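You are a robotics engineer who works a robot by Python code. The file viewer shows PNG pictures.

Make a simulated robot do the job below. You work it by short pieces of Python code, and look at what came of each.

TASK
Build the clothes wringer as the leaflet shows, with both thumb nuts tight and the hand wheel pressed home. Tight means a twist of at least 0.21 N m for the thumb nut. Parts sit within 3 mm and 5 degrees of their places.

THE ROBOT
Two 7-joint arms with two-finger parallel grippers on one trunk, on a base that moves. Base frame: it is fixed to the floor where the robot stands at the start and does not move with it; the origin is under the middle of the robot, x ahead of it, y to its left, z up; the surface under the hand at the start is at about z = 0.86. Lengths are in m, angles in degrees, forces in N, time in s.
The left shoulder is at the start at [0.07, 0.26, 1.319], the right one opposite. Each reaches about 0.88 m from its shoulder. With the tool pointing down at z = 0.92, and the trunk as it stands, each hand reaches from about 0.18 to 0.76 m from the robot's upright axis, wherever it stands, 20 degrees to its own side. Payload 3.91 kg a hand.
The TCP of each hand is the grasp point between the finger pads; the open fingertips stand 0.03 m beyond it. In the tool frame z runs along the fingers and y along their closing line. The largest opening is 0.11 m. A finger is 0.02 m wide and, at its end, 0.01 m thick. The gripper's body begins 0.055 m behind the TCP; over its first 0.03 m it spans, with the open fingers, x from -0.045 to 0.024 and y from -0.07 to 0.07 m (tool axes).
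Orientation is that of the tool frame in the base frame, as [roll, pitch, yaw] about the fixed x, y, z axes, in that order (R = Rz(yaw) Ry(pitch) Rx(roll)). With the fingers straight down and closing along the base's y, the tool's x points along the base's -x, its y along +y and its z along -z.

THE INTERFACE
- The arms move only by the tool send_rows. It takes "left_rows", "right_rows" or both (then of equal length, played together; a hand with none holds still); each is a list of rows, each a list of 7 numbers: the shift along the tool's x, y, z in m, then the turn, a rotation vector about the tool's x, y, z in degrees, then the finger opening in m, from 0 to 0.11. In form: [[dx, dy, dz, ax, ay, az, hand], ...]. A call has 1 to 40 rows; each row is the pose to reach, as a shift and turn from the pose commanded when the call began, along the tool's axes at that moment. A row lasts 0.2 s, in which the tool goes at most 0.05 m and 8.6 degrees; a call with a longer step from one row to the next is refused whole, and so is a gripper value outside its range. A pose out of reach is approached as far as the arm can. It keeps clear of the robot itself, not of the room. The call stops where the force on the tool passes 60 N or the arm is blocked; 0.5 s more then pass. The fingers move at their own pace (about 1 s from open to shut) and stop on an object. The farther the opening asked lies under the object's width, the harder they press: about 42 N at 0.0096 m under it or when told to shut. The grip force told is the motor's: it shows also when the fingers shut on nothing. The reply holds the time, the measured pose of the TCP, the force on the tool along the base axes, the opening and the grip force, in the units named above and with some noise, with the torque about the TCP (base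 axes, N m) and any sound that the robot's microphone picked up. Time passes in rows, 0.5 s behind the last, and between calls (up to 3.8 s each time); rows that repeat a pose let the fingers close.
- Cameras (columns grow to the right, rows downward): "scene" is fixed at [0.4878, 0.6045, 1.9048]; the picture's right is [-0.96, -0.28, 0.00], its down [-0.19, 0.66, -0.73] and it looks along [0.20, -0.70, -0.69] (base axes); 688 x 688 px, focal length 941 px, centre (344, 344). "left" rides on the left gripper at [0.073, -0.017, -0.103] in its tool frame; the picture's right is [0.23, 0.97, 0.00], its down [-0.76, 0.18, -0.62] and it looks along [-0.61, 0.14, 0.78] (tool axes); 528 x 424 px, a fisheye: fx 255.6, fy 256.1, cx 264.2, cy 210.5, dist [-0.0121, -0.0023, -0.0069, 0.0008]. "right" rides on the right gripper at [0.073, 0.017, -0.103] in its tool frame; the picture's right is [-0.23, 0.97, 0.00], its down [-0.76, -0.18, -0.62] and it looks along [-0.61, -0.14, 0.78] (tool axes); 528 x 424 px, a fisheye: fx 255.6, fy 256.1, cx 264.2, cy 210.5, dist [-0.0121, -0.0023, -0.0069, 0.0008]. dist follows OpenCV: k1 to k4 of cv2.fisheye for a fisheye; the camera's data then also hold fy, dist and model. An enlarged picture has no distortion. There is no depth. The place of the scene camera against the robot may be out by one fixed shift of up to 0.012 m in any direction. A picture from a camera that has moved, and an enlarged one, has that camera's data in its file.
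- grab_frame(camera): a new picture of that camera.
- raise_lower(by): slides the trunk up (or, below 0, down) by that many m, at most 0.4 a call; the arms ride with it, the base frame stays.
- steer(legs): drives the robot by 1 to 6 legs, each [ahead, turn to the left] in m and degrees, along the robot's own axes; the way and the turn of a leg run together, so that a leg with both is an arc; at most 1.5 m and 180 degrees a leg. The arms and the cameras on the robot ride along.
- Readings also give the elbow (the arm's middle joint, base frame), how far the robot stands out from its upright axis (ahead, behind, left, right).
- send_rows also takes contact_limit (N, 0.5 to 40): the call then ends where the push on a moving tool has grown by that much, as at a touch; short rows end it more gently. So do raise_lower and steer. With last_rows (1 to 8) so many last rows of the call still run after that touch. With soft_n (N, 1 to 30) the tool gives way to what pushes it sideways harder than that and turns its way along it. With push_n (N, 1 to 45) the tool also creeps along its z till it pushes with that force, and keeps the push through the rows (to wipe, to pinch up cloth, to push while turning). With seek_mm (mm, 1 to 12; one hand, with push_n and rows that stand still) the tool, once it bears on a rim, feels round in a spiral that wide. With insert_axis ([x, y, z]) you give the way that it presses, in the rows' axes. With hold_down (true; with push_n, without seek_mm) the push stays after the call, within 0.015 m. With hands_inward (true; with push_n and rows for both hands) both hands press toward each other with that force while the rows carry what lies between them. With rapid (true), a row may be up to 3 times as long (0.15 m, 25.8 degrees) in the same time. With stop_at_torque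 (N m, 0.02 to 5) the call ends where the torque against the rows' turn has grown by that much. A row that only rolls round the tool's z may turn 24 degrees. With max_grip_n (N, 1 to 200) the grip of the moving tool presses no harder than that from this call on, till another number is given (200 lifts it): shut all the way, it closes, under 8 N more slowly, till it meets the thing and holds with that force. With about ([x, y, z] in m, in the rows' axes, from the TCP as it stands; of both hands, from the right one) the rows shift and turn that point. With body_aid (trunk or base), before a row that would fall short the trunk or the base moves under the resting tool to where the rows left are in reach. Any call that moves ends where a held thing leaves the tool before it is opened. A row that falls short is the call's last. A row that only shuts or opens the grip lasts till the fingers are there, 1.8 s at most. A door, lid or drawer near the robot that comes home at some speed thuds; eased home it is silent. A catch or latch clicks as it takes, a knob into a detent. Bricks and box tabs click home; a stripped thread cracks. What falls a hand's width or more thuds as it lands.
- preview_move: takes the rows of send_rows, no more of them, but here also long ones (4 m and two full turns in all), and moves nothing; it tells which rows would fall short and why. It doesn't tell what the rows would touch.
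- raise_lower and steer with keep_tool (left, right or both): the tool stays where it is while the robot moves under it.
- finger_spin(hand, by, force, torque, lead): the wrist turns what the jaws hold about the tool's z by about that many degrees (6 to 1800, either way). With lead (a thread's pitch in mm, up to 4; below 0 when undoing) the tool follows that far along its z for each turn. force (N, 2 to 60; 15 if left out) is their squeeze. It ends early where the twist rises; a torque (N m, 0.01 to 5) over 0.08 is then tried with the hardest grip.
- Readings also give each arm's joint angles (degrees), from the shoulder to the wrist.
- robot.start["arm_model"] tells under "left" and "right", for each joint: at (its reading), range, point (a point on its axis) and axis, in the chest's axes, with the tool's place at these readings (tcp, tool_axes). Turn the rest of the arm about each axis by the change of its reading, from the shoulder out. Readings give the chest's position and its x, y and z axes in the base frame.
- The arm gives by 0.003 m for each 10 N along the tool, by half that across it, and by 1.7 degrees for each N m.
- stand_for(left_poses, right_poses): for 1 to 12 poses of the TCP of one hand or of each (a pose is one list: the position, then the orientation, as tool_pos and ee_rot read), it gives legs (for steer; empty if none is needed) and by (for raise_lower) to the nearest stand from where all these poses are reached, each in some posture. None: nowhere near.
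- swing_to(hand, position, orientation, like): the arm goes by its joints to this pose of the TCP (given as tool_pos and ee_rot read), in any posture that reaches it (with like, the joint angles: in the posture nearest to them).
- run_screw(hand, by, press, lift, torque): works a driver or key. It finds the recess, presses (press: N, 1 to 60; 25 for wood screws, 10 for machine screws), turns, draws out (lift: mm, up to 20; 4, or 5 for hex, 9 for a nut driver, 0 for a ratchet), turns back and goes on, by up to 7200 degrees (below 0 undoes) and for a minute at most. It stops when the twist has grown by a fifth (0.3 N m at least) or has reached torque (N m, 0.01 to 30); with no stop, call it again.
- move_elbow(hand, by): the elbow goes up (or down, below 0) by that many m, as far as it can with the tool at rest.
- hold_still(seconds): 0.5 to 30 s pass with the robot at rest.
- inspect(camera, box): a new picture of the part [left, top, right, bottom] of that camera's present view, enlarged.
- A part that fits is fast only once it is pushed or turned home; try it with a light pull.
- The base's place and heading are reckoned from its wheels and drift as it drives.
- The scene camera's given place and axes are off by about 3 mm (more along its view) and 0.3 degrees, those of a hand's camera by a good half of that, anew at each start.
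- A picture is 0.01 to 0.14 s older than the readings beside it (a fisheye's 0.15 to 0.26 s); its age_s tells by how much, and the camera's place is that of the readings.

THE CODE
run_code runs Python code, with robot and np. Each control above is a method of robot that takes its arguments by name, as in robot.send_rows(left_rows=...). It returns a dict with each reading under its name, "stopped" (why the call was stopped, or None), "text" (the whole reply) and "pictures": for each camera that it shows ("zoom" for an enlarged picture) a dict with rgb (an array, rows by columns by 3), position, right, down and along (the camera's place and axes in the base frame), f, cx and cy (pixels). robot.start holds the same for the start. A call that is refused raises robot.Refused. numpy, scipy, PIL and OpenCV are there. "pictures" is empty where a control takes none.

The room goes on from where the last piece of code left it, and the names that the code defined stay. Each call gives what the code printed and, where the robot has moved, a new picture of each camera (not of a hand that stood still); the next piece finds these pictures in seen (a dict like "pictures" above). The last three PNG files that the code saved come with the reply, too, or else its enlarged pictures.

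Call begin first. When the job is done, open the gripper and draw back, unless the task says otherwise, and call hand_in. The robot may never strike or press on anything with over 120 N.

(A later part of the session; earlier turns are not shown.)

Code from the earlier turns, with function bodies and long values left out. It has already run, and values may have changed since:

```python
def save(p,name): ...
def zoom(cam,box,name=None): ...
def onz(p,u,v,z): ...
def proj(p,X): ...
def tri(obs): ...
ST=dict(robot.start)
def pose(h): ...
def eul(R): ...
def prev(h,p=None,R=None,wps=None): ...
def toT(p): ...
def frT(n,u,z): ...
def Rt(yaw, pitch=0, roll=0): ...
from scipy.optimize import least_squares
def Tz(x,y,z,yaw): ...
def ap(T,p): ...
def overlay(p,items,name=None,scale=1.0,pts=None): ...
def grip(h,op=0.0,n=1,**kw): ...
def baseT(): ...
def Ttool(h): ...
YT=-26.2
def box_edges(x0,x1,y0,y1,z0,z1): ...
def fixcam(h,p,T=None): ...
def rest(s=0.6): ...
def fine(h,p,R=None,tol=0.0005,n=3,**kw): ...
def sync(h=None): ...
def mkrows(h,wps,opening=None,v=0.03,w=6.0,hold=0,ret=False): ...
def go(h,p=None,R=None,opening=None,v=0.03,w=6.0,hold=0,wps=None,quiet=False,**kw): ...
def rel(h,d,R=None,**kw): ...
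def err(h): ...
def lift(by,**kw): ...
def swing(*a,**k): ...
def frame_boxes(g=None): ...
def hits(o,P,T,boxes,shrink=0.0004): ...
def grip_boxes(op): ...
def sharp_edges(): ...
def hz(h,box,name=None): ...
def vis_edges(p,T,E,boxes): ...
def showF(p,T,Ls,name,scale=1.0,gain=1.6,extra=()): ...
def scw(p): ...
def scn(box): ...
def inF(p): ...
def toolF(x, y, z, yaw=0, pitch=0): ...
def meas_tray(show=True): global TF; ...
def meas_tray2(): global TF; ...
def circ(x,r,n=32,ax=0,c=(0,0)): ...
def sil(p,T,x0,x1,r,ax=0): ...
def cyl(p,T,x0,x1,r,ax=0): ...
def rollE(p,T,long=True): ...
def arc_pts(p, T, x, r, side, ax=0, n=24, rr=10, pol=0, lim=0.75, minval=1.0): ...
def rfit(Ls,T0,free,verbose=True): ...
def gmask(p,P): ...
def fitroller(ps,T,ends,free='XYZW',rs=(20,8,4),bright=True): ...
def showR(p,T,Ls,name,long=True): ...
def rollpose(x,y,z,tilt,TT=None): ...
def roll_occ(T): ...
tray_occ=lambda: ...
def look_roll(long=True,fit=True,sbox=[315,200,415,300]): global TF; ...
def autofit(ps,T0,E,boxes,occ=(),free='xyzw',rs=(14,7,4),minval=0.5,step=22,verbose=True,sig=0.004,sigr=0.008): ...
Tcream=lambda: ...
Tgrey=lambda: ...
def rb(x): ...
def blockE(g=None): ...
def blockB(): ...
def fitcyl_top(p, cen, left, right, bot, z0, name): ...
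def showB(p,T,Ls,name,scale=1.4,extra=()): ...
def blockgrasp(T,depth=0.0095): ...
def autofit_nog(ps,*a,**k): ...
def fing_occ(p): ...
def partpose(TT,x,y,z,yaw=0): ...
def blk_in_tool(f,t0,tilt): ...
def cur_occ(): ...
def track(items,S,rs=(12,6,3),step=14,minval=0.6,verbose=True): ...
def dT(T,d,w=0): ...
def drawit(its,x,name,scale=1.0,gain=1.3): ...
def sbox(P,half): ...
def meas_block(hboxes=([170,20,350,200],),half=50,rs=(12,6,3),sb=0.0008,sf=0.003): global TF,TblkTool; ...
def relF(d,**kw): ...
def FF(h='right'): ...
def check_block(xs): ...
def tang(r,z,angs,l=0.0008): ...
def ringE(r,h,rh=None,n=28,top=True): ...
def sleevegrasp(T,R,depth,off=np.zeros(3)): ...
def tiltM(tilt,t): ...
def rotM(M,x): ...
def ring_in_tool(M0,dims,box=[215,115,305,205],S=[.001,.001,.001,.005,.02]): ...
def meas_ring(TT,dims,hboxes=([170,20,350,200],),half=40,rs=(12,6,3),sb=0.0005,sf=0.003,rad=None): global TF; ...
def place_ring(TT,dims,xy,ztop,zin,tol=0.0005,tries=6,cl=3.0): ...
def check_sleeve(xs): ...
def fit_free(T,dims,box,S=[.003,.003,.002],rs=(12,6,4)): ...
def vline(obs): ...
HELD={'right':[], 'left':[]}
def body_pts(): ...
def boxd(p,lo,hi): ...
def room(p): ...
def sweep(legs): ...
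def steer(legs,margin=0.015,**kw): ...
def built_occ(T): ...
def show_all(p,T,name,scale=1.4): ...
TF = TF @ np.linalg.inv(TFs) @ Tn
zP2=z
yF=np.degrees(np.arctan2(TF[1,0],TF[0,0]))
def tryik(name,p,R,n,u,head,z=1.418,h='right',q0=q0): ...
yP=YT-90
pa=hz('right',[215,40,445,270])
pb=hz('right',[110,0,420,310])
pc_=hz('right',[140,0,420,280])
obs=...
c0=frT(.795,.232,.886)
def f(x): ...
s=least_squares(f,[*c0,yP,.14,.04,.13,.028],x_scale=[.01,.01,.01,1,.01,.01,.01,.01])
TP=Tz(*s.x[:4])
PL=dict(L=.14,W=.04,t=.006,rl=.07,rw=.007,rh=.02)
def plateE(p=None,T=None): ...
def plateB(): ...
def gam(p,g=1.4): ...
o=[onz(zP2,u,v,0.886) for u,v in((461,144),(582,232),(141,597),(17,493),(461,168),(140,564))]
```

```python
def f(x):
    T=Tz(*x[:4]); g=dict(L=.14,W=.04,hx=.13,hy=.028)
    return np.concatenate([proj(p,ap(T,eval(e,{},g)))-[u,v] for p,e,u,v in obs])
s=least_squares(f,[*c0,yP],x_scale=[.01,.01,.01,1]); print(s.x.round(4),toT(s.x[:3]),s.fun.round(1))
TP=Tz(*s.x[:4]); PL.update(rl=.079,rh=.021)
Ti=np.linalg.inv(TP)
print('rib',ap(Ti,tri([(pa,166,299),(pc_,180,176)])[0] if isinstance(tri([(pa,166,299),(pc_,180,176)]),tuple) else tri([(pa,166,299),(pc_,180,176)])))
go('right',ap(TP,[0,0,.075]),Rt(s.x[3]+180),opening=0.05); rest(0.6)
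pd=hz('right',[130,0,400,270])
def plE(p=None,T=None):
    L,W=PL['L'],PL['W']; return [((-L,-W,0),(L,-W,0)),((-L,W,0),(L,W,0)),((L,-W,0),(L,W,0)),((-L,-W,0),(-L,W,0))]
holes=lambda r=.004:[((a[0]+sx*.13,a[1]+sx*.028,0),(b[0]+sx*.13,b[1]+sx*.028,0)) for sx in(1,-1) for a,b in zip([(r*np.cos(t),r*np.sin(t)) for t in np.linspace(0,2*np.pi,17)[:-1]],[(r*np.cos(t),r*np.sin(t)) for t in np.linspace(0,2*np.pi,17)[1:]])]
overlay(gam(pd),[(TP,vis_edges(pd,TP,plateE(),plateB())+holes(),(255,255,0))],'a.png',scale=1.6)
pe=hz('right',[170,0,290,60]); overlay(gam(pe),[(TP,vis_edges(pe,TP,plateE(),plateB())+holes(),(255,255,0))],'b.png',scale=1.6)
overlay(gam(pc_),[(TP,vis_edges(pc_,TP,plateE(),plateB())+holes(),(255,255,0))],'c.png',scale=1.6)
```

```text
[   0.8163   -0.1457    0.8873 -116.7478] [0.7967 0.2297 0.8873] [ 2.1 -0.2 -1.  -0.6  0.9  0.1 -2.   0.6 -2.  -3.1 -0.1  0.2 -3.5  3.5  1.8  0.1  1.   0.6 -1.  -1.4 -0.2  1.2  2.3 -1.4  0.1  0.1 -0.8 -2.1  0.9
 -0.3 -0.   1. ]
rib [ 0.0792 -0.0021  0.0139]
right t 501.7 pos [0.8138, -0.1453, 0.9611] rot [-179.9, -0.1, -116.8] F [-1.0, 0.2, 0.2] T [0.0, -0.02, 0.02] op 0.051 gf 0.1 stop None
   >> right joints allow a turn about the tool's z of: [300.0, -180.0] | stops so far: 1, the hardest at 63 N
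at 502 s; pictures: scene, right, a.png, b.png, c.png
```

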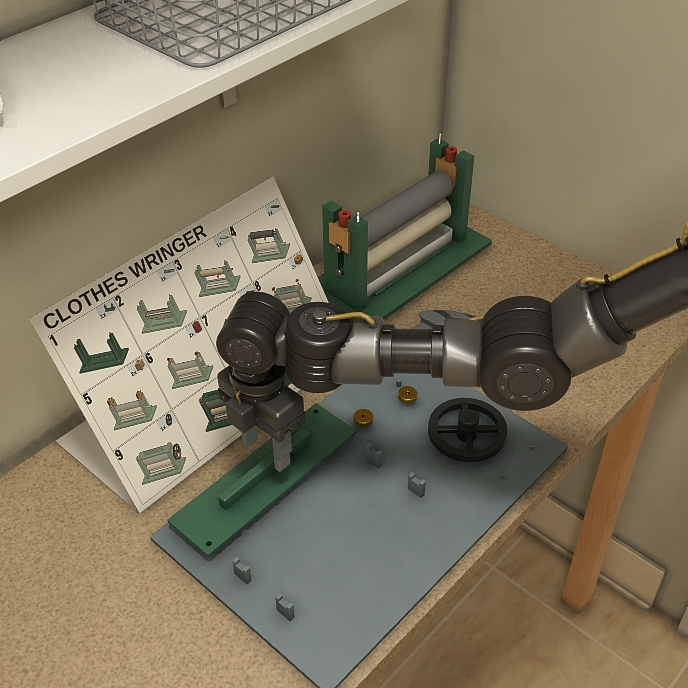

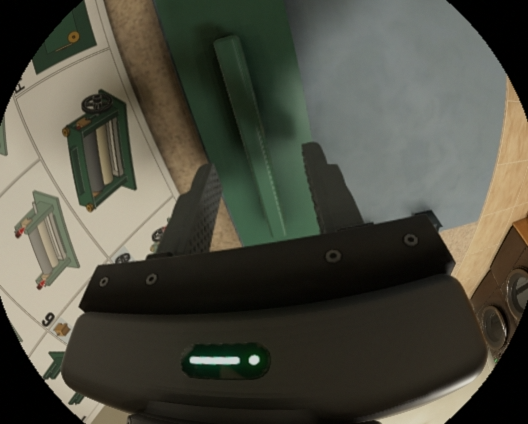

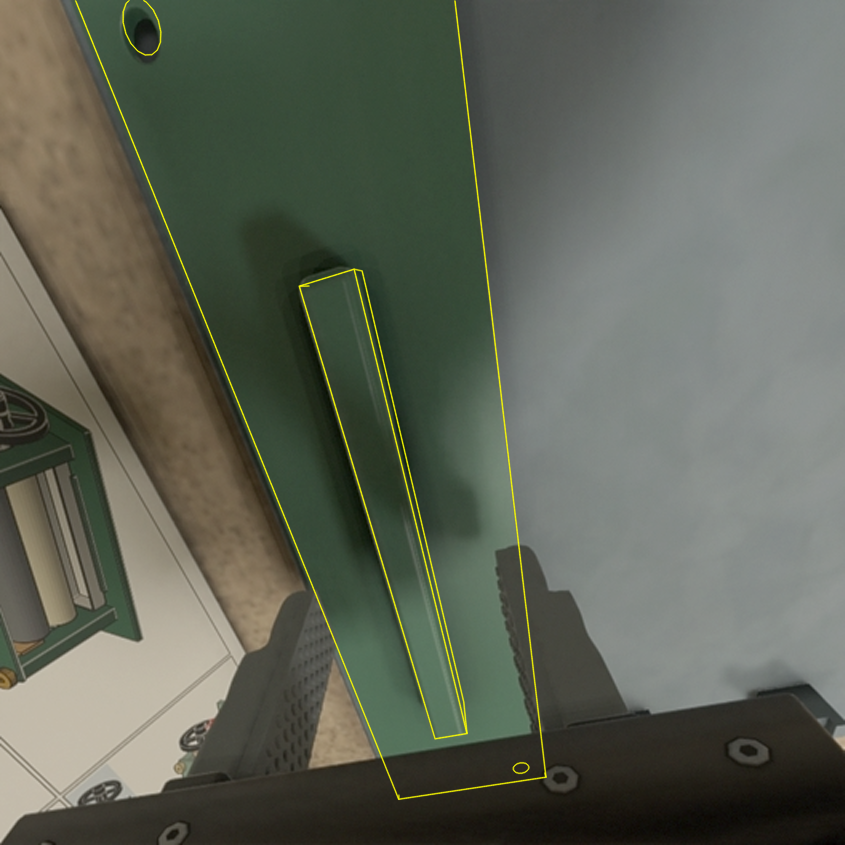

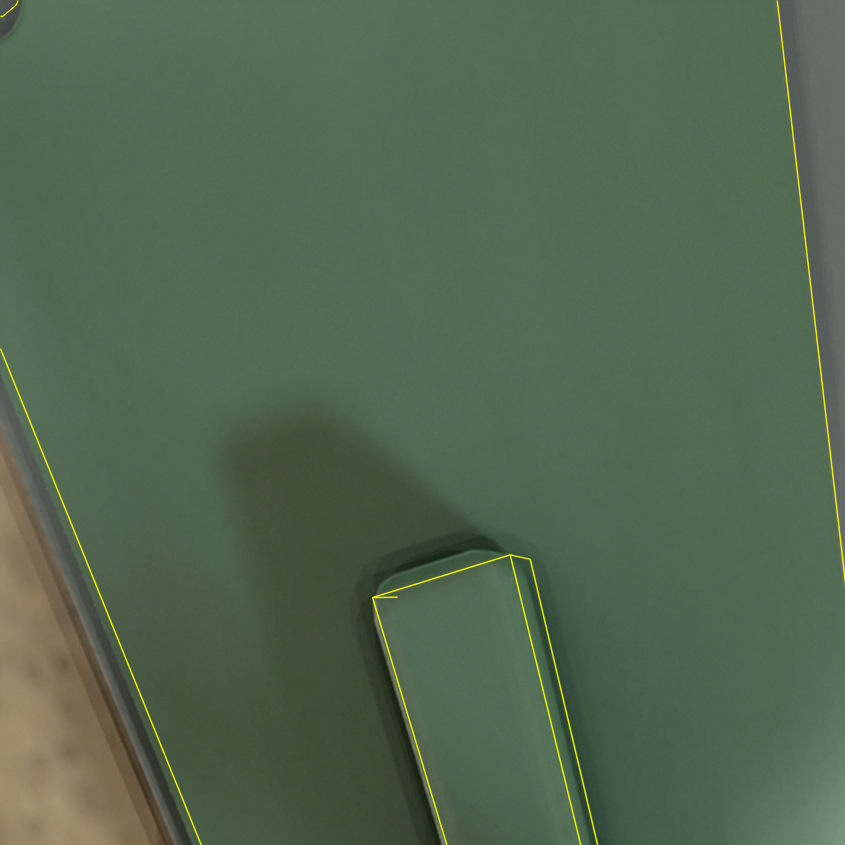

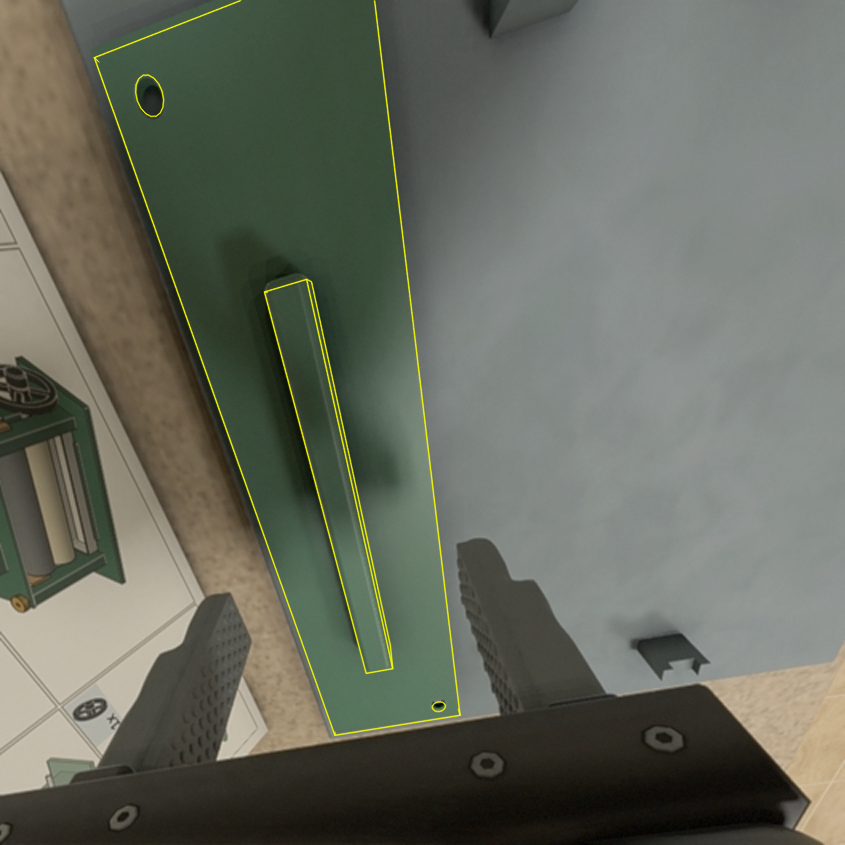

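```python
PL.update(rl=.08)
yPl=s.x[3]
go('right',ap(TP,[0,0,.036]),Rt(yPl+180),opening=0.034,v=0.015,contact_limit=6); rest(0.6)
e=ap(np.linalg.inv(TP),pose('right')[0]); print('tcp in plate',e)
if abs(e[1])>0.0008:
    rel('right',-TP[:3,1]*e[1],quiet=True); rest(0.5); print(ap(np.linalg.inv(TP),pose('right')[0]))
grip('right',0.0,2,max_grip_n=25); rest(0.5)
grip('right',0.0,2,max_grip_n=200)
print(ST['right_force'],ST['right_ft_torque'])
pg=hz('right',[130,0,400,270]); overlay(gam(pg),[(TP,vis_edges(pg,TP,plateE(),plateB())+holes(),(255,255,0))],'a.png',scale=1.6)
TTp=np.linalg.inv(Ttool('right'))@TP; print(TTp.round(4))
```

```text
right t 504.7 pos [0.8146, -0.1453, 0.9212] rot [179.9, -0.2, -116.8] F [0.0, 0.1, -0.1] T [-0.04, 0.0, 0.03] op 0.0367 gf 0.0 stop None
   >> right joints allow a turn about the tool's z of: [280.0, -170.0] | stops so far: 1, the hardest at 63 N
tcp in plate [-0.0004 -0.0018  0.0344]
[ 0.0008 -0.0001  0.0345]
right t 508.7 pos [0.8156, -0.1462, 0.9215] rot [179.9, -0.3, -116.7] F [0.6, 0.5, 0.9] T [-0.12, -0.04, 0.02] op 0.0137 gf 25.6 stop None
   >> right joints allow a turn about the tool's z of: [270.0, -160.0] | stops so far: 1, the hardest at 63 N
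right t 510.1 pos [0.8158, -0.1462, 0.9215] rot [179.9, -0.3, -116.8] F [0.0, -1.0, 0.1] T [0.12, -0.03, -0.01] op 0.0139 gf 25.6 stop None
   >> right joints allow a turn about the tool's z of: [270.0, -160.0] | stops so far: 1, the hardest at 63 N
[0.0, -1.0, 0.1] [0.12, -0.03, -0.01]
[[ 1.     -0.0009  0.0052 -0.0008]
 [-0.0009 -1.      0.0017 -0.0002]
 [ 0.0052 -0.0018 -1.      0.0342]
 [ 0.      0.      0.      1.    ]]
at 510 s; pictures: scene, right, a.png
```

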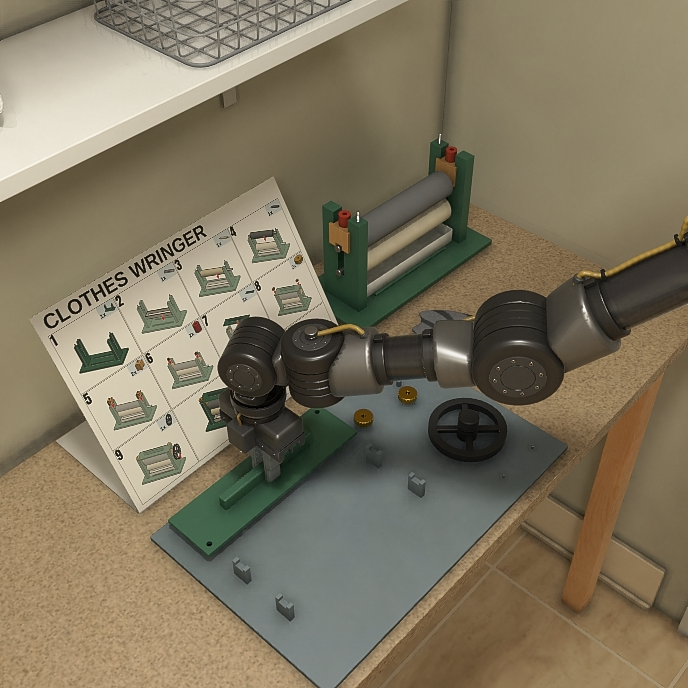

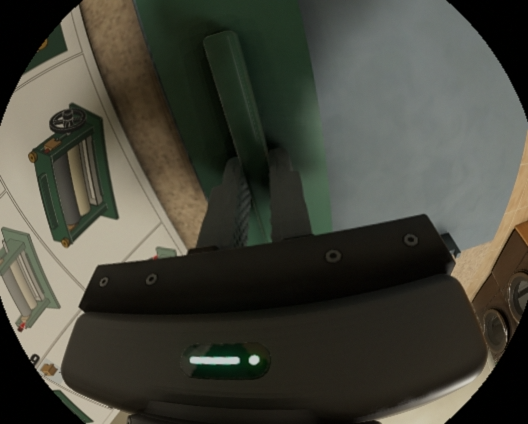

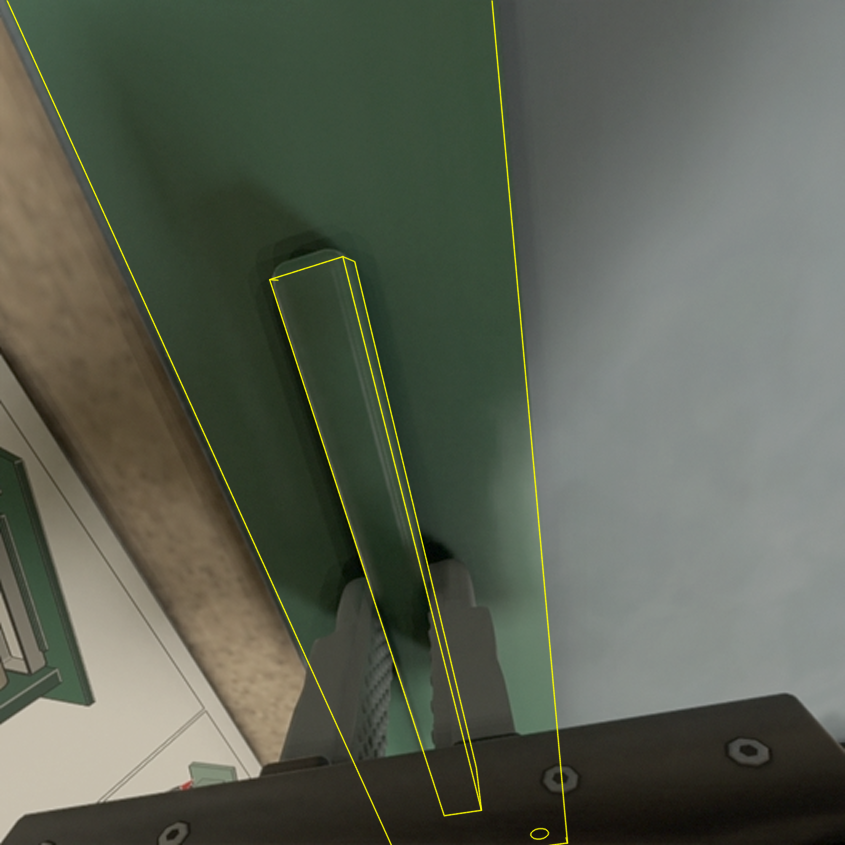

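```python
rel('right',[0,0,.02],v=0.006); rest(0.6); print(ST['right_force'],ST['right_ft_torque'],ST['right_gripper_force'])
go('right',frT(.775,.22,1.0),v=0.02); rest(0.6)
Tp=Ttool('right')@TTp
zs=scn(sbox(Tp[:3,3],130)); overlay(gam(zs),[(Tp,vis_edges(zs,Tp,plateE(),plateB())+holes(),(255,255,0))],'b.png',scale=1.3)
ph=hz('right',[60,0,420,212]); overlay(gam(ph),[(Tp,vis_edges(ph,Tp,plateE(),plateB())+holes(),(255,255,0))],'a.png',scale=1.6)
print(ph['f'],ph['rgb'].shape)
```

```text
right t 511.4 pos [0.8177, -0.1467, 0.9415] rot [179.9, -0.2, -116.8] F [-0.8, -0.1, -4.8] T [0.0, 0.0, 0.03] op 0.0139 gf 25.5 stop None
   >> right joints allow a turn about the tool's z of: [280.0, -170.0] | stops so far: 1, the hardest at 63 N
[-0.4, -0.3, -3.9] [-0.03, -0.03, -0.03] 25.6
right t 513.3 pos [0.7932, -0.1441, 1.0006] rot [179.8, -0.3, -116.8] F [0.1, -0.5, -4.8] T [-0.02, 0.02, 0.02] op 0.0139 gf 25.9 stop None
   >> right joints allow a turn about the tool's z of: [30.0, -190.0] | stops so far: 1, the hardest at 63 N
166.1 (528, 528, 3)
at 514 s; pictures: scene, right, b.png, a.png
```

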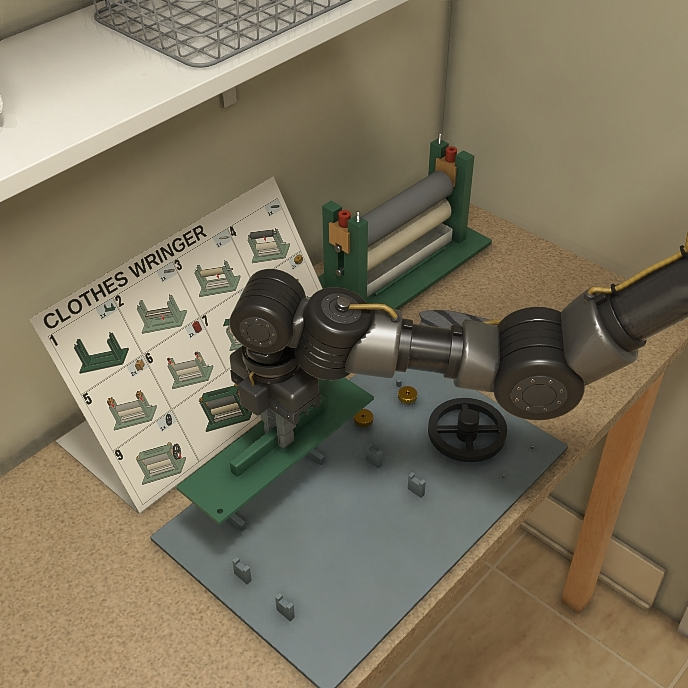

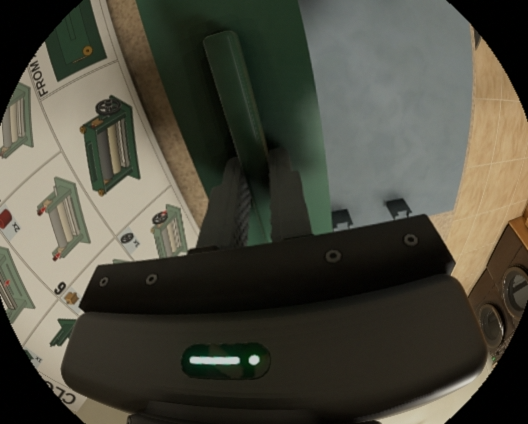

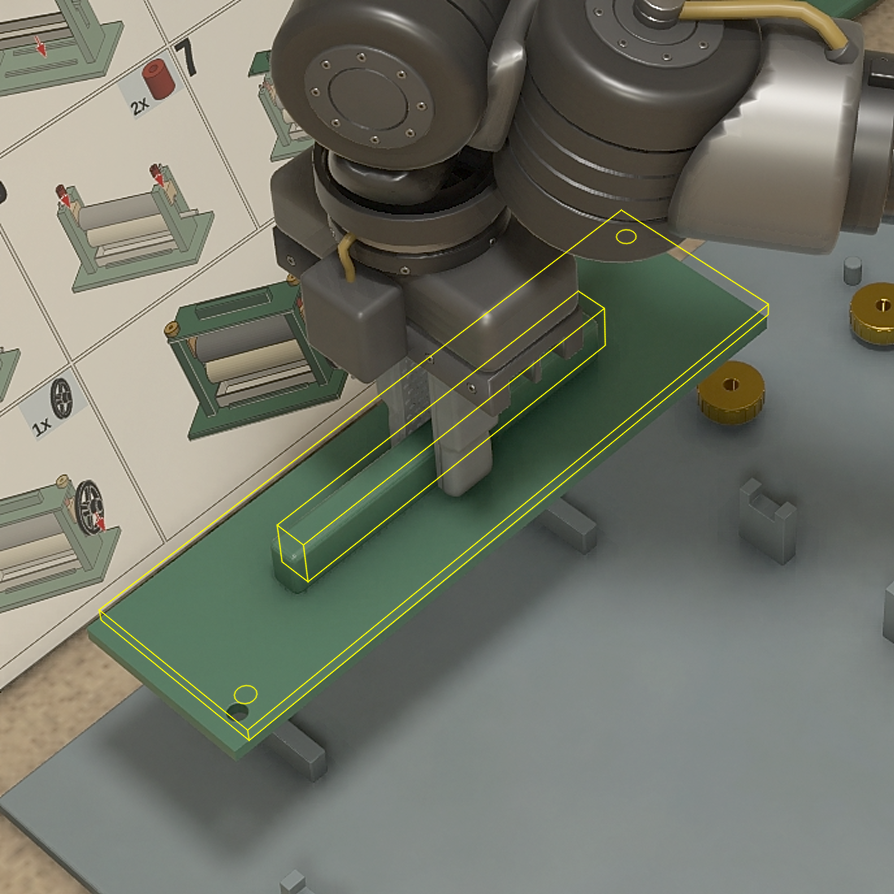

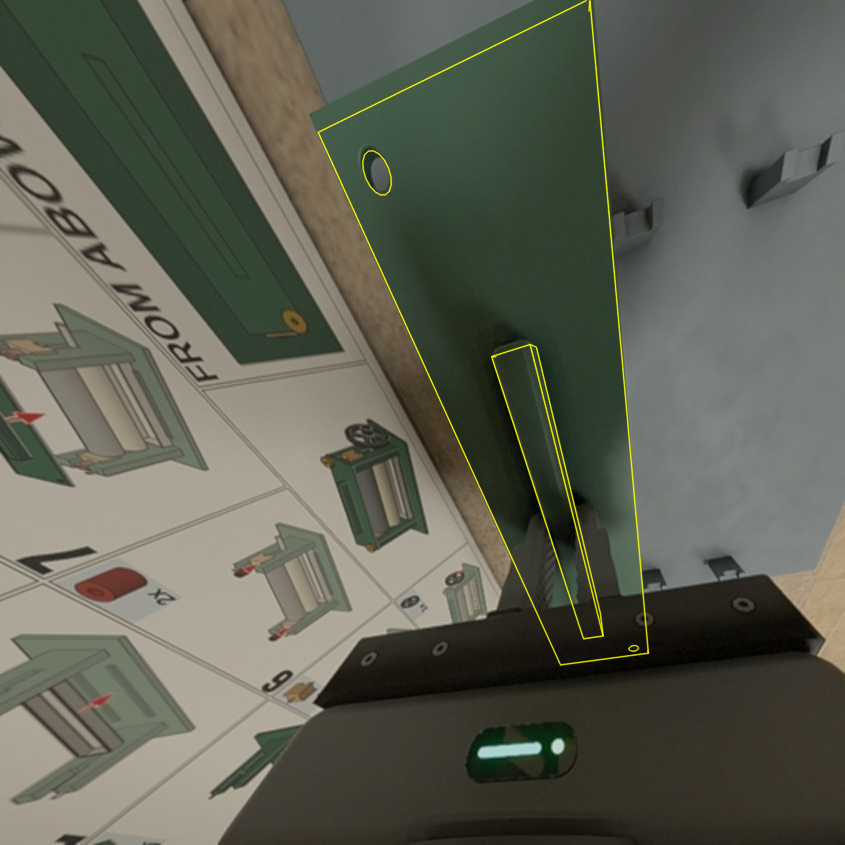

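```python
PL.update(L=.142,W=.0408)
HELD['right']=[(tuple(ap(TTp,[x,y,-.003])),0.006) for x in(-.142,-.07,0,.07,.142) for y in(-.041,.041)]
go('right',frT(.76,.21,1.0),v=0.02,quiet=True)
print(sweep([[0,-20]]),sweep([[0,-41]]))
steer([[0,-20]])
print(toT(pose('right')[0]))
go('right',None,Rt(yF+180),quiet=True)
print(sweep([[0,-20]]))
steer([[0,-20]])
go('right',None,Rt(yF+180),quiet=True)
print(toT(pose('right')[0]),ST['right_joint angles'])
n0,u0=baseT()[0]
prev('right',frT(n0+.725,-.25,1.14))
```

```text
{'frame': np.float64(0.08236350064296387), 'rwall': np.float64(0.3182185545807508), 'bwall': np.float64(0.2175665810804931), 'shelf': np.float64(0.1750097688453749), 'table': np.float64(0.08815857295651996), 'parts': np.float64(0.046158572956519935), 'leaflet': np.float64(0.0351756189803217)} {'frame': np.float64(0.06370097688384421), 'rwall': np.float64(0.12576671469142603), 'bwall': np.float64(0.21624640714936982), 'shelf': np.float64(0.17501808695695276), 'table': np.float64(0.08815857295651996), 'parts': np.float64(0.046158572956519935), 'leaflet': np.float64(0.03427094171153042)}
sweep {'frame': 0.082, 'rwall': 0.318, 'bwall': 0.218, 'shelf': 0.175, 'table': 0.088, 'parts': 0.046, 'leaflet': 0.035}
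(array([0.0812, 0.0474]), -4.1) None [0.677, 0.284, 0.561, 0.392]
[ 0.7767 -0.0218  0.9991]
{'frame': np.float64(0.0763717220798872), 'rwall': np.float64(0.1308419514385083), 'bwall': np.float64(0.23443004760995603), 'shelf': np.float64(0.1762290959208455), 'table': np.float64(0.08918665392623626), 'parts': np.float64(0.047312431494219605), 'leaflet': np.float64(0.06694588456692263)}
sweep {'frame': 0.076, 'rwall': 0.131, 'bwall': 0.234, 'shelf': 0.176, 'table': 0.089, 'parts': 0.047, 'leaflet': 0.067}
(array([0.0783, 0.0524]), -23.8) None [0.68, 0.284, 0.56, 0.413]
[ 0.7132 -0.2522  0.9994] [36.0, 3.5, 8.7, 70.5, -7.5, -106.8, -86.2]
every row is in reach
at 522 s; pictures: scene, right, left
```

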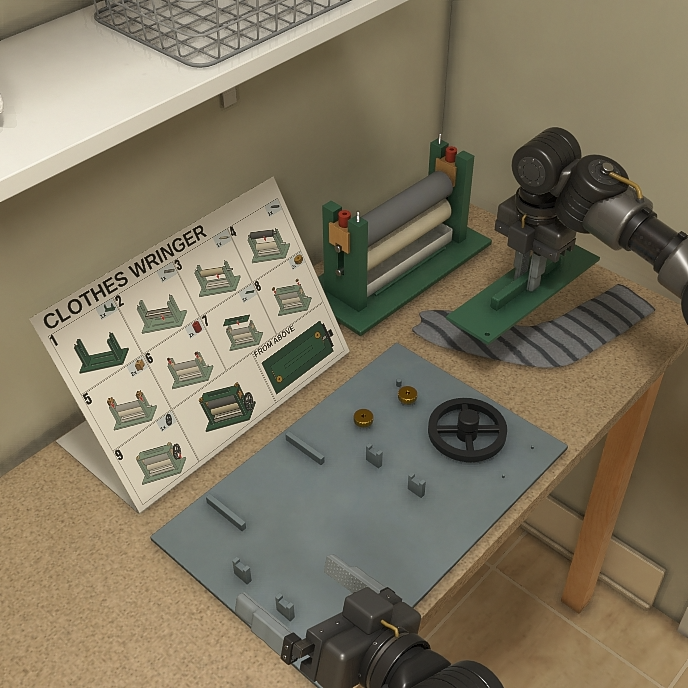

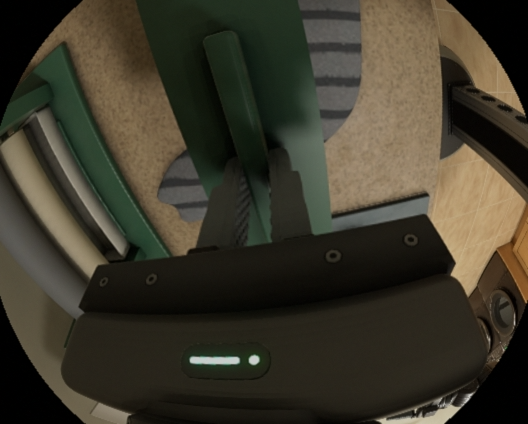

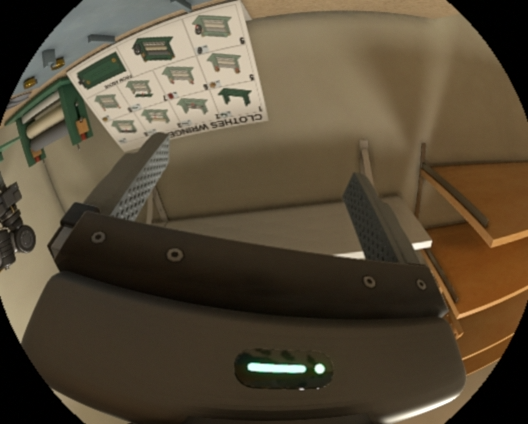

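```python
go('right',frT(n0+.725,-.25,1.14),v=0.02); rest(0.6)
print(ST['right_joint angles'],toT(ST['right_elbow']))
def plate_occ(): return (Ttool('right')@TTp,plateB())
f1=hz('right',[0,0,260,260])
TF1,Ls=autofit([f1],TF,sharp_edges(),frame_boxes(),built_occ(TF)+[plate_occ()],free='xyw',rs=(14,7,4),sig=0.008,sigr=0.02)
show_all(f1,TF1,'a.png',1.5)
print(np.linalg.inv(TF)@TF1)
```

```text
right t 524.0 pos [0.6089, -0.5787, 1.1405] rot [-179.8, -0.2, -119.0] F [0.0, 0.5, -5.0] T [0.02, 0.0, 0.03] op 0.0139 gf 25.9 stop None
   >> right joints allow a turn about the tool's z of: [50.0, -140.0] | stops so far: 1, the hardest at 63 N
[59.2, 5.1, 6.1, 51.2, -7.9, -110.5, -84.9] [ 0.5016 -0.2303  1.2515]
pose [ 0.7551 -0.6526  0.8612] [  -0.      0.   -118.72] shift [ 2.2 -2.4  4.1] sd [ 1.2  0.9 10.1] n 25 inl 25 med 0.16
[[ 1.     -0.0041 -0.      0.0011]
 [ 0.0041  1.      0.      0.0031]
 [ 0.     -0.      1.      0.    ]
 [ 0.      0.      0.      1.    ]]
at 525 s; pictures: scene, right, a.png
```

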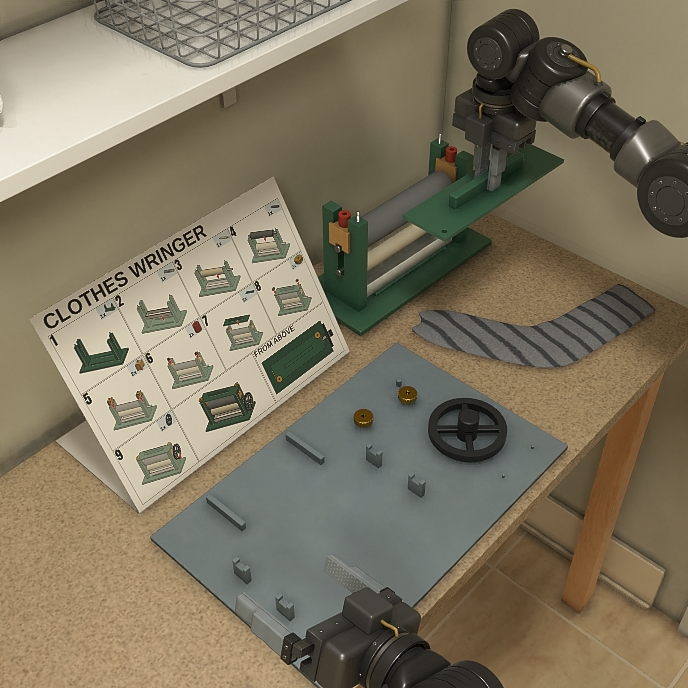

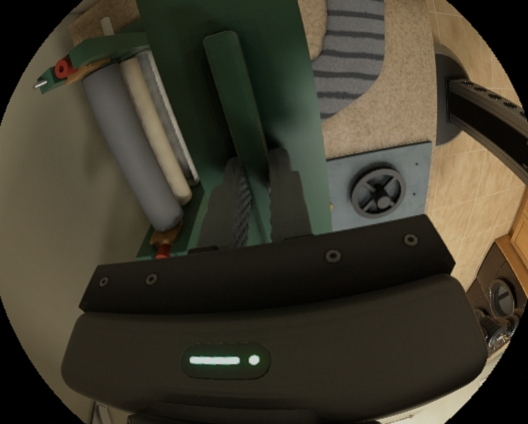

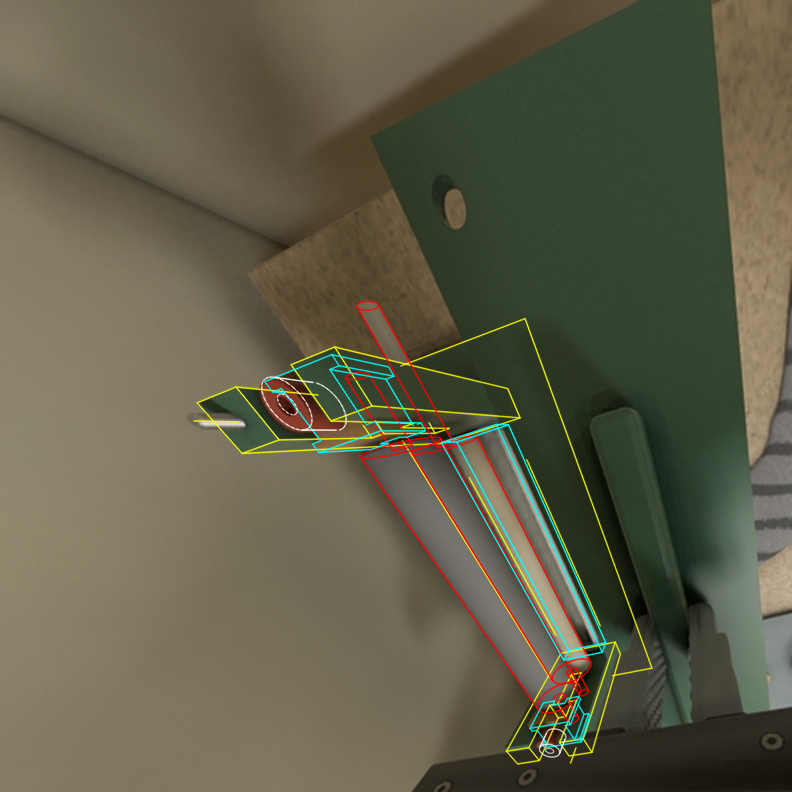

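```python
TF=TF1
steer([[0.155,0]],margin=0.012)
print(inF(pose('right')[0]))
go('right',*partpose(TTp,-.035,-.005,.225),v=0.012); rest(0.7)
print(ST['right_joint angles'])
f1=hz('right',[110,0,290,110]); f2=hz('right',[60,0,420,212])
TF1,Ls=autofit([f1,f2],TF,sharp_edges(),frame_boxes(),built_occ(TF)+[plate_occ()],free='xyw',rs=(14,7,4),sig=0.004,sigr=0.01)
show_all(f2,TF1,'a.png',1.5); save(gam(f1),'c.png')
print(np.linalg.inv(TF)@TF1)
zs=scn(sbox(ap(TF,[-.02,0,.19]),100)); Tp=Ttool('right')@TTp
showF(zs,TF,[],'b.png',scale=1.3,gain=1.2,extra=[(Tp,vis_edges(zs,Tp,plateE(),plateB())+holes(),(0,255,255))])
```

```text
sweep {'frame': 0.021, 'rwall': 0.142, 'bwall': 0.053, 'shelf': 0.063, 'table': 0.121, 'parts': 0.085, 'leaflet': 0.057}
(array([0.238 , 0.0529]), -23.7) None [0.767, 0.284, 0.561, 0.429]
[-0.0098 -0.006   0.2798]
right t 528.4 pos [0.7676, -0.6197, 1.1188] rot [179.8, -0.5, -118.8] F [-0.3, -0.1, -4.5] T [-0.02, 0.01, -0.01] op 0.0139 gf 25.6 stop None
   >> right joints allow a turn about the tool's z of: [60.0, -140.0] | stops so far: 1, the hardest at 63 N
[58.4, 3.3, 4.1, 49.1, -7.3, -107.9, -82.8]
too few edges
[[ 1. -0. -0. -0.]
 [-0.  1.  0.  0.]
 [-0. -0.  1.  0.]
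 [ 0.  0.  0.  1.]]
at 529 s; pictures: scene, right, left, a.png, c.png, b.png
```

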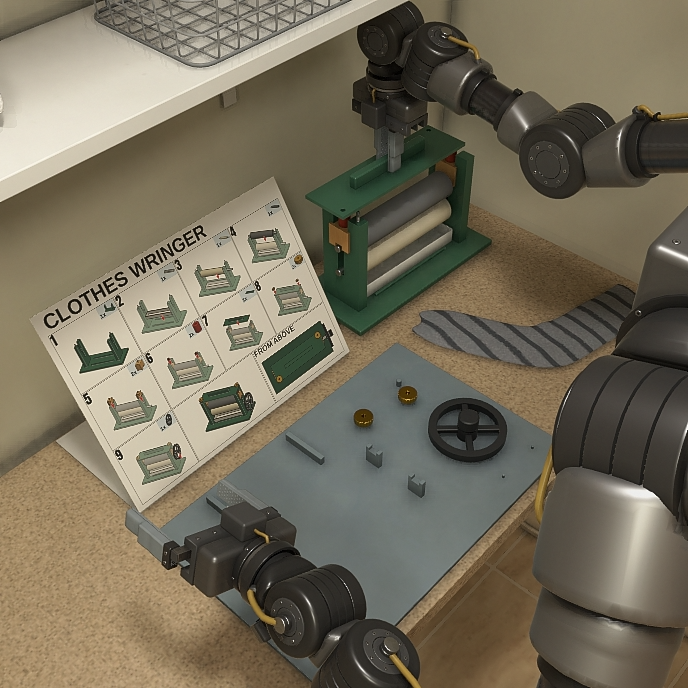

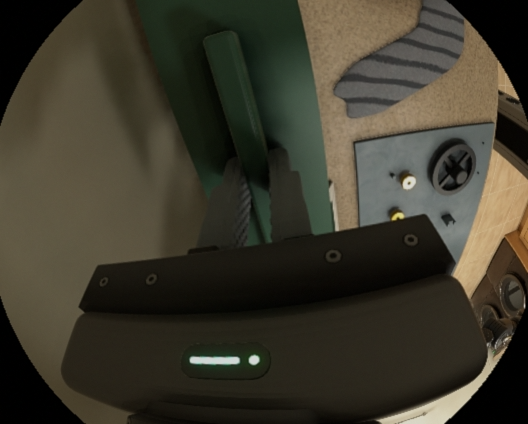

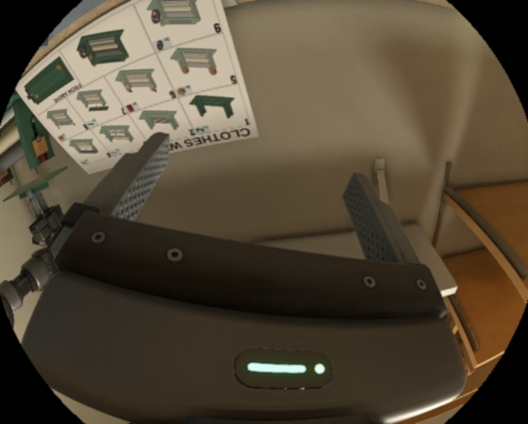

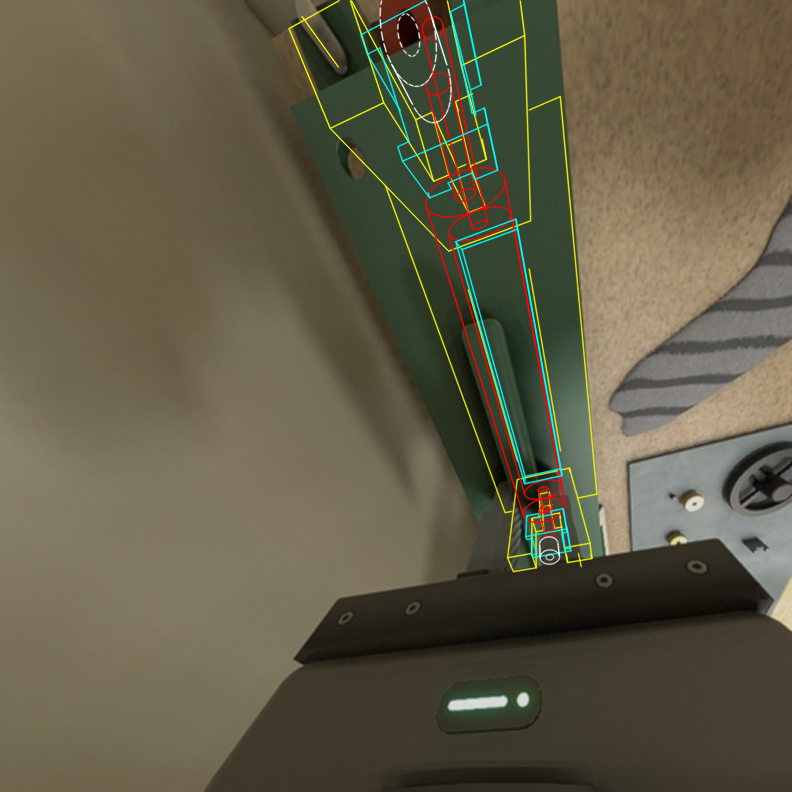

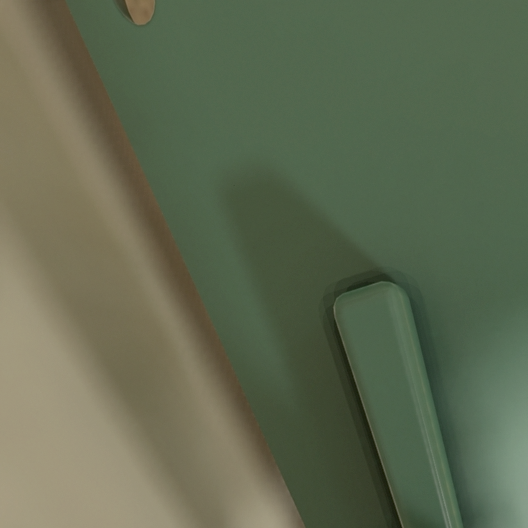

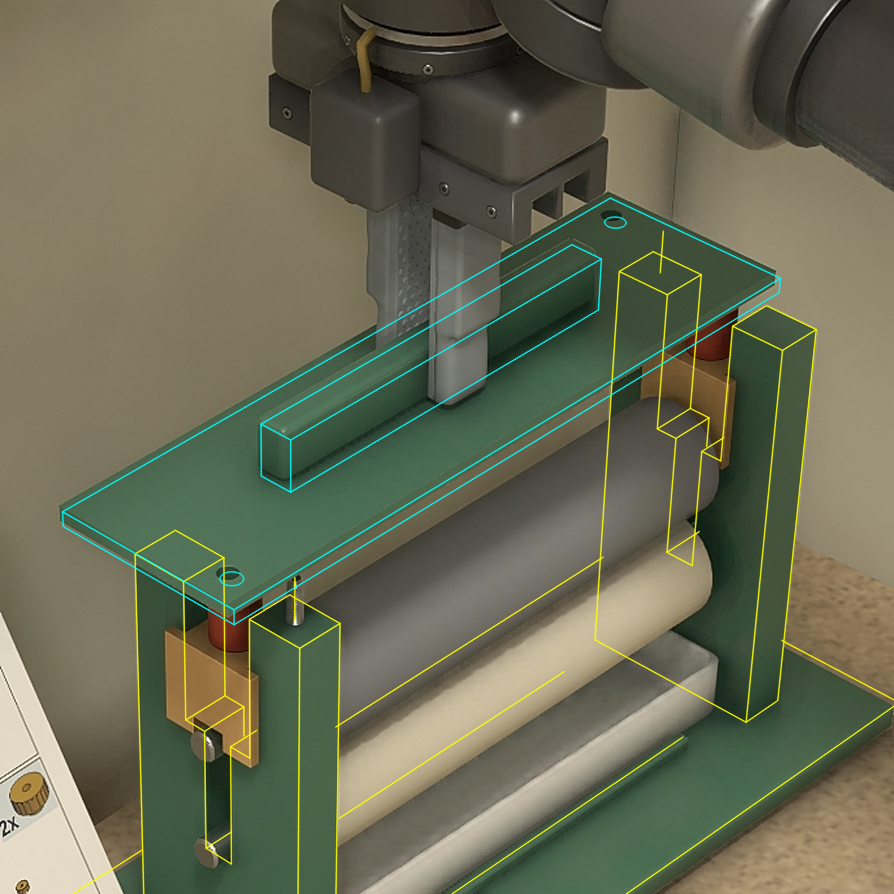

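```python
def plate_now(): return np.linalg.inv(TF)@Ttool('right')@TTp
def pl_rep():
    M=plate_now(); print('plate in frame',(M[:3,3]*1000).round(1),np.round(eul(M[:3,:3]),2),'holeL',(ap(M,[-.13,-.028,0])*1000).round(1),'holeR',(ap(M,[.13,.028,0])*1000).round(1)); return M
go('right',*partpose(TTp,-.02,0,.216),v=0.008,quiet=True); rest(0.7); pl_rep()
f3=hz('right',[60,0,330,140])
studs=lambda p,T:[e for sx in(1,-1) for e in [(tuple(np.array(a)+[sx*.13,sx*.028,.185]),tuple(np.array(b)+[sx*.13,sx*.028,.185])) for a,b in ringE(.003,.0185)(p,T@Tz(sx*.13,sx*.028,.185,0))]]
def showpl(p,name,scale=1.5):
    Tp=Ttool('right')@TTp
    showF(p,TF,[],name,scale=scale,gain=1.5,extra=[(Tp,vis_edges(p,Tp,plateE(),plateB())+holes(),(0,255,255)),(TF,studs(p,TF),(255,0,0))])
showpl(f3,'a.png')
go('right',*partpose(TTp,0,0,.2145),v=0.006,quiet=True); rest(0.7); pl_rep()
f4=hz('right',[80,0,250,120]); showpl(f4,'b.png')
zs=scn(sbox(ap(TF,[0,0,.2]),85)); showpl(zs,'c.png',1.3)
```

```text
plate in frame [-18.8   0.6 216.4] [-0.1  -0.2  -0.03] holeL [-148.8  -27.3  216. ] holeR [111.3  28.5 216.8]
plate in frame [  1.    0.1 215.5] [-0.1  -0.2  -0.03] holeL [-129.   -27.9  215.1] holeR [131.1  28.  215.9]
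at 533 s; pictures: scene, right, a.png, b.png, c.png
```

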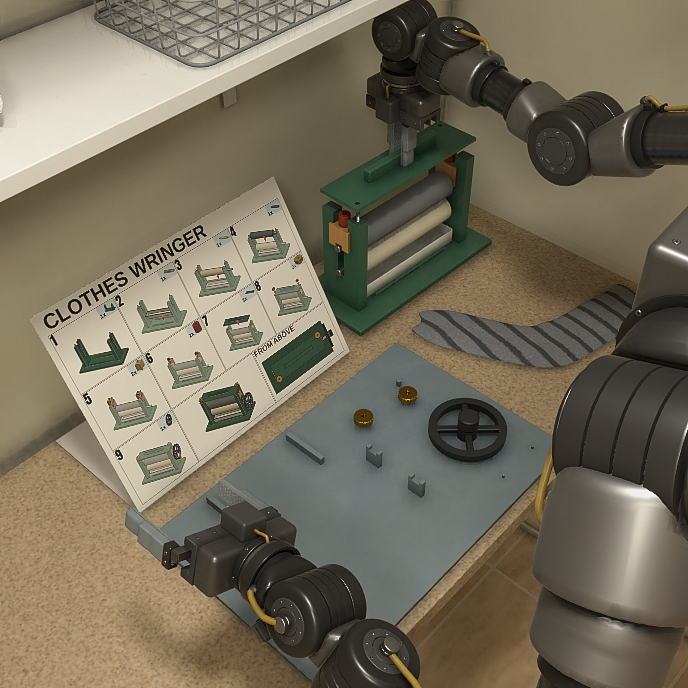

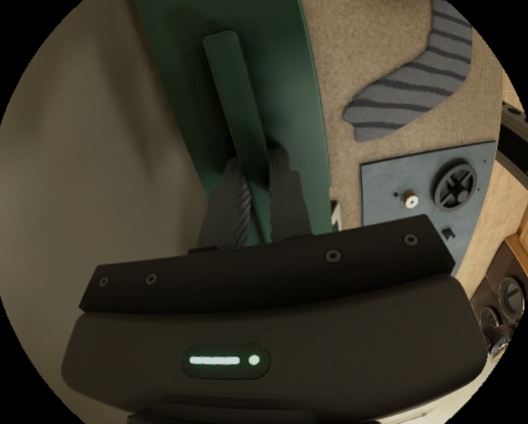

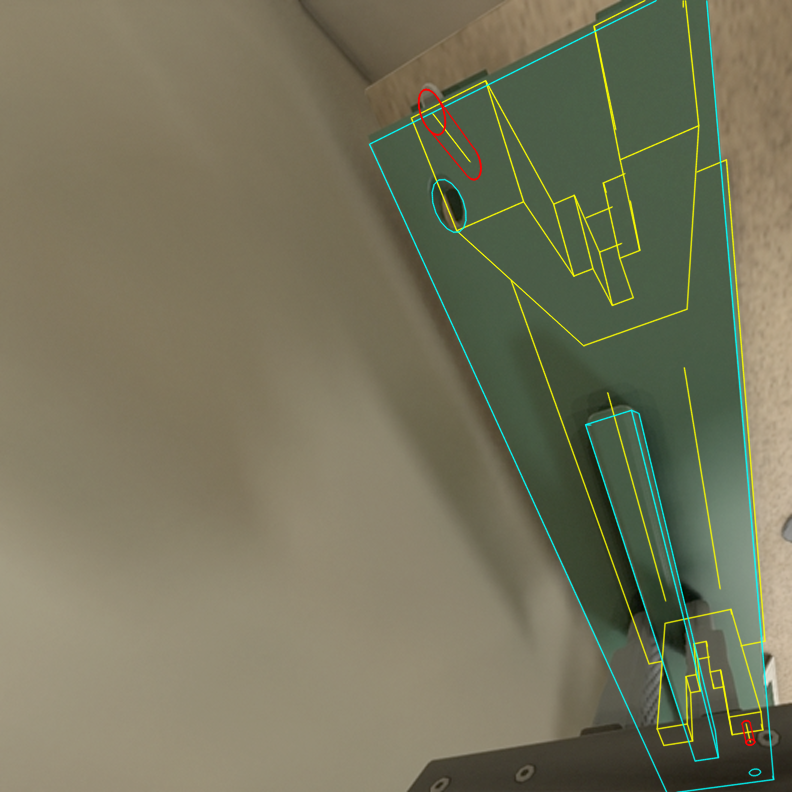

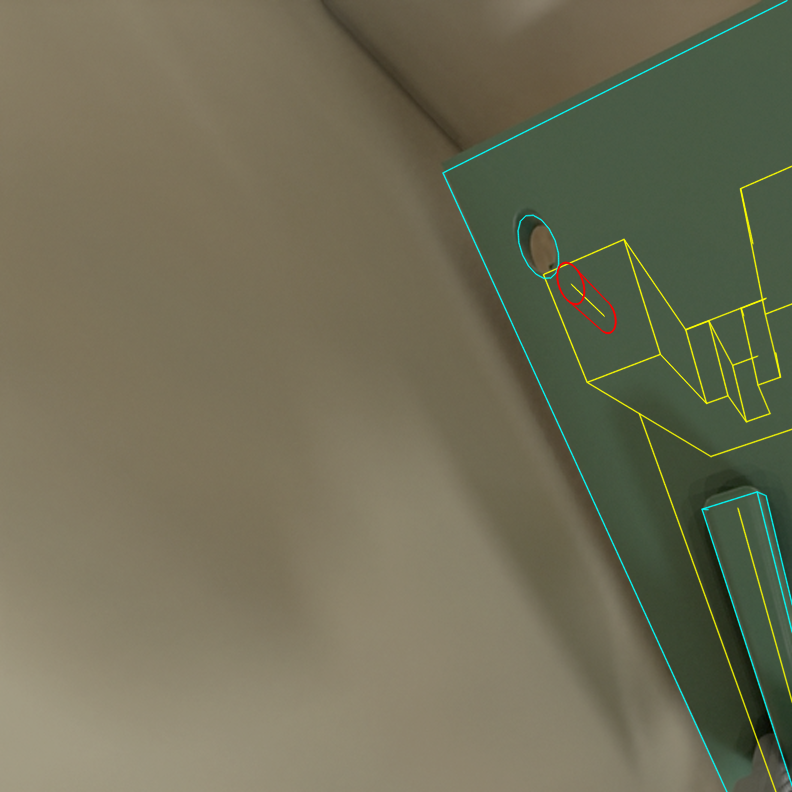

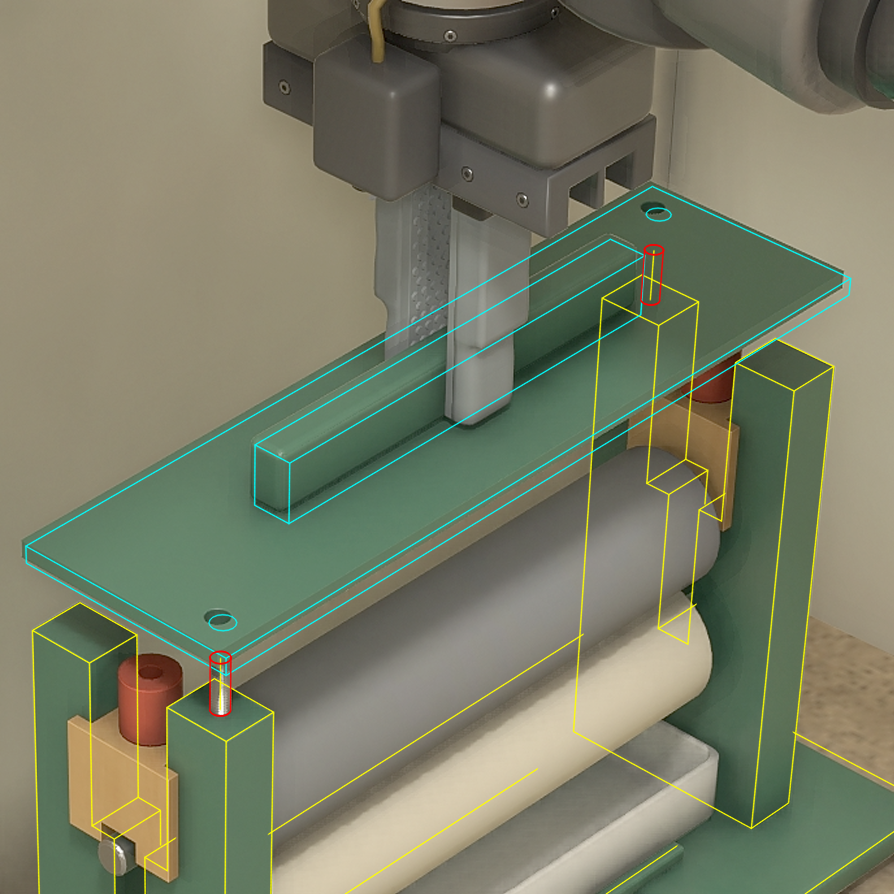

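```python
pl_=robot.grab_frame(camera='left')['pictures']['left']
c=proj(pl_,ap(TF,[-.13,-.02,.195])); print(c, inF(pl_['position']))
hb=35
lz=zoom('left',[max(0,int(c[0]-hb)),int(c[1]-hb),max(0,int(c[0]-hb))+2*hb,int(c[1]+hb)])
showpl(lz,'a.png',1.6); save(gam(lz),'b.png')
```

```text
[ 39.818  169.7067] [-0.6689 -0.4089  0.1592]
at 533 s; pictures: a.png, b.png
```

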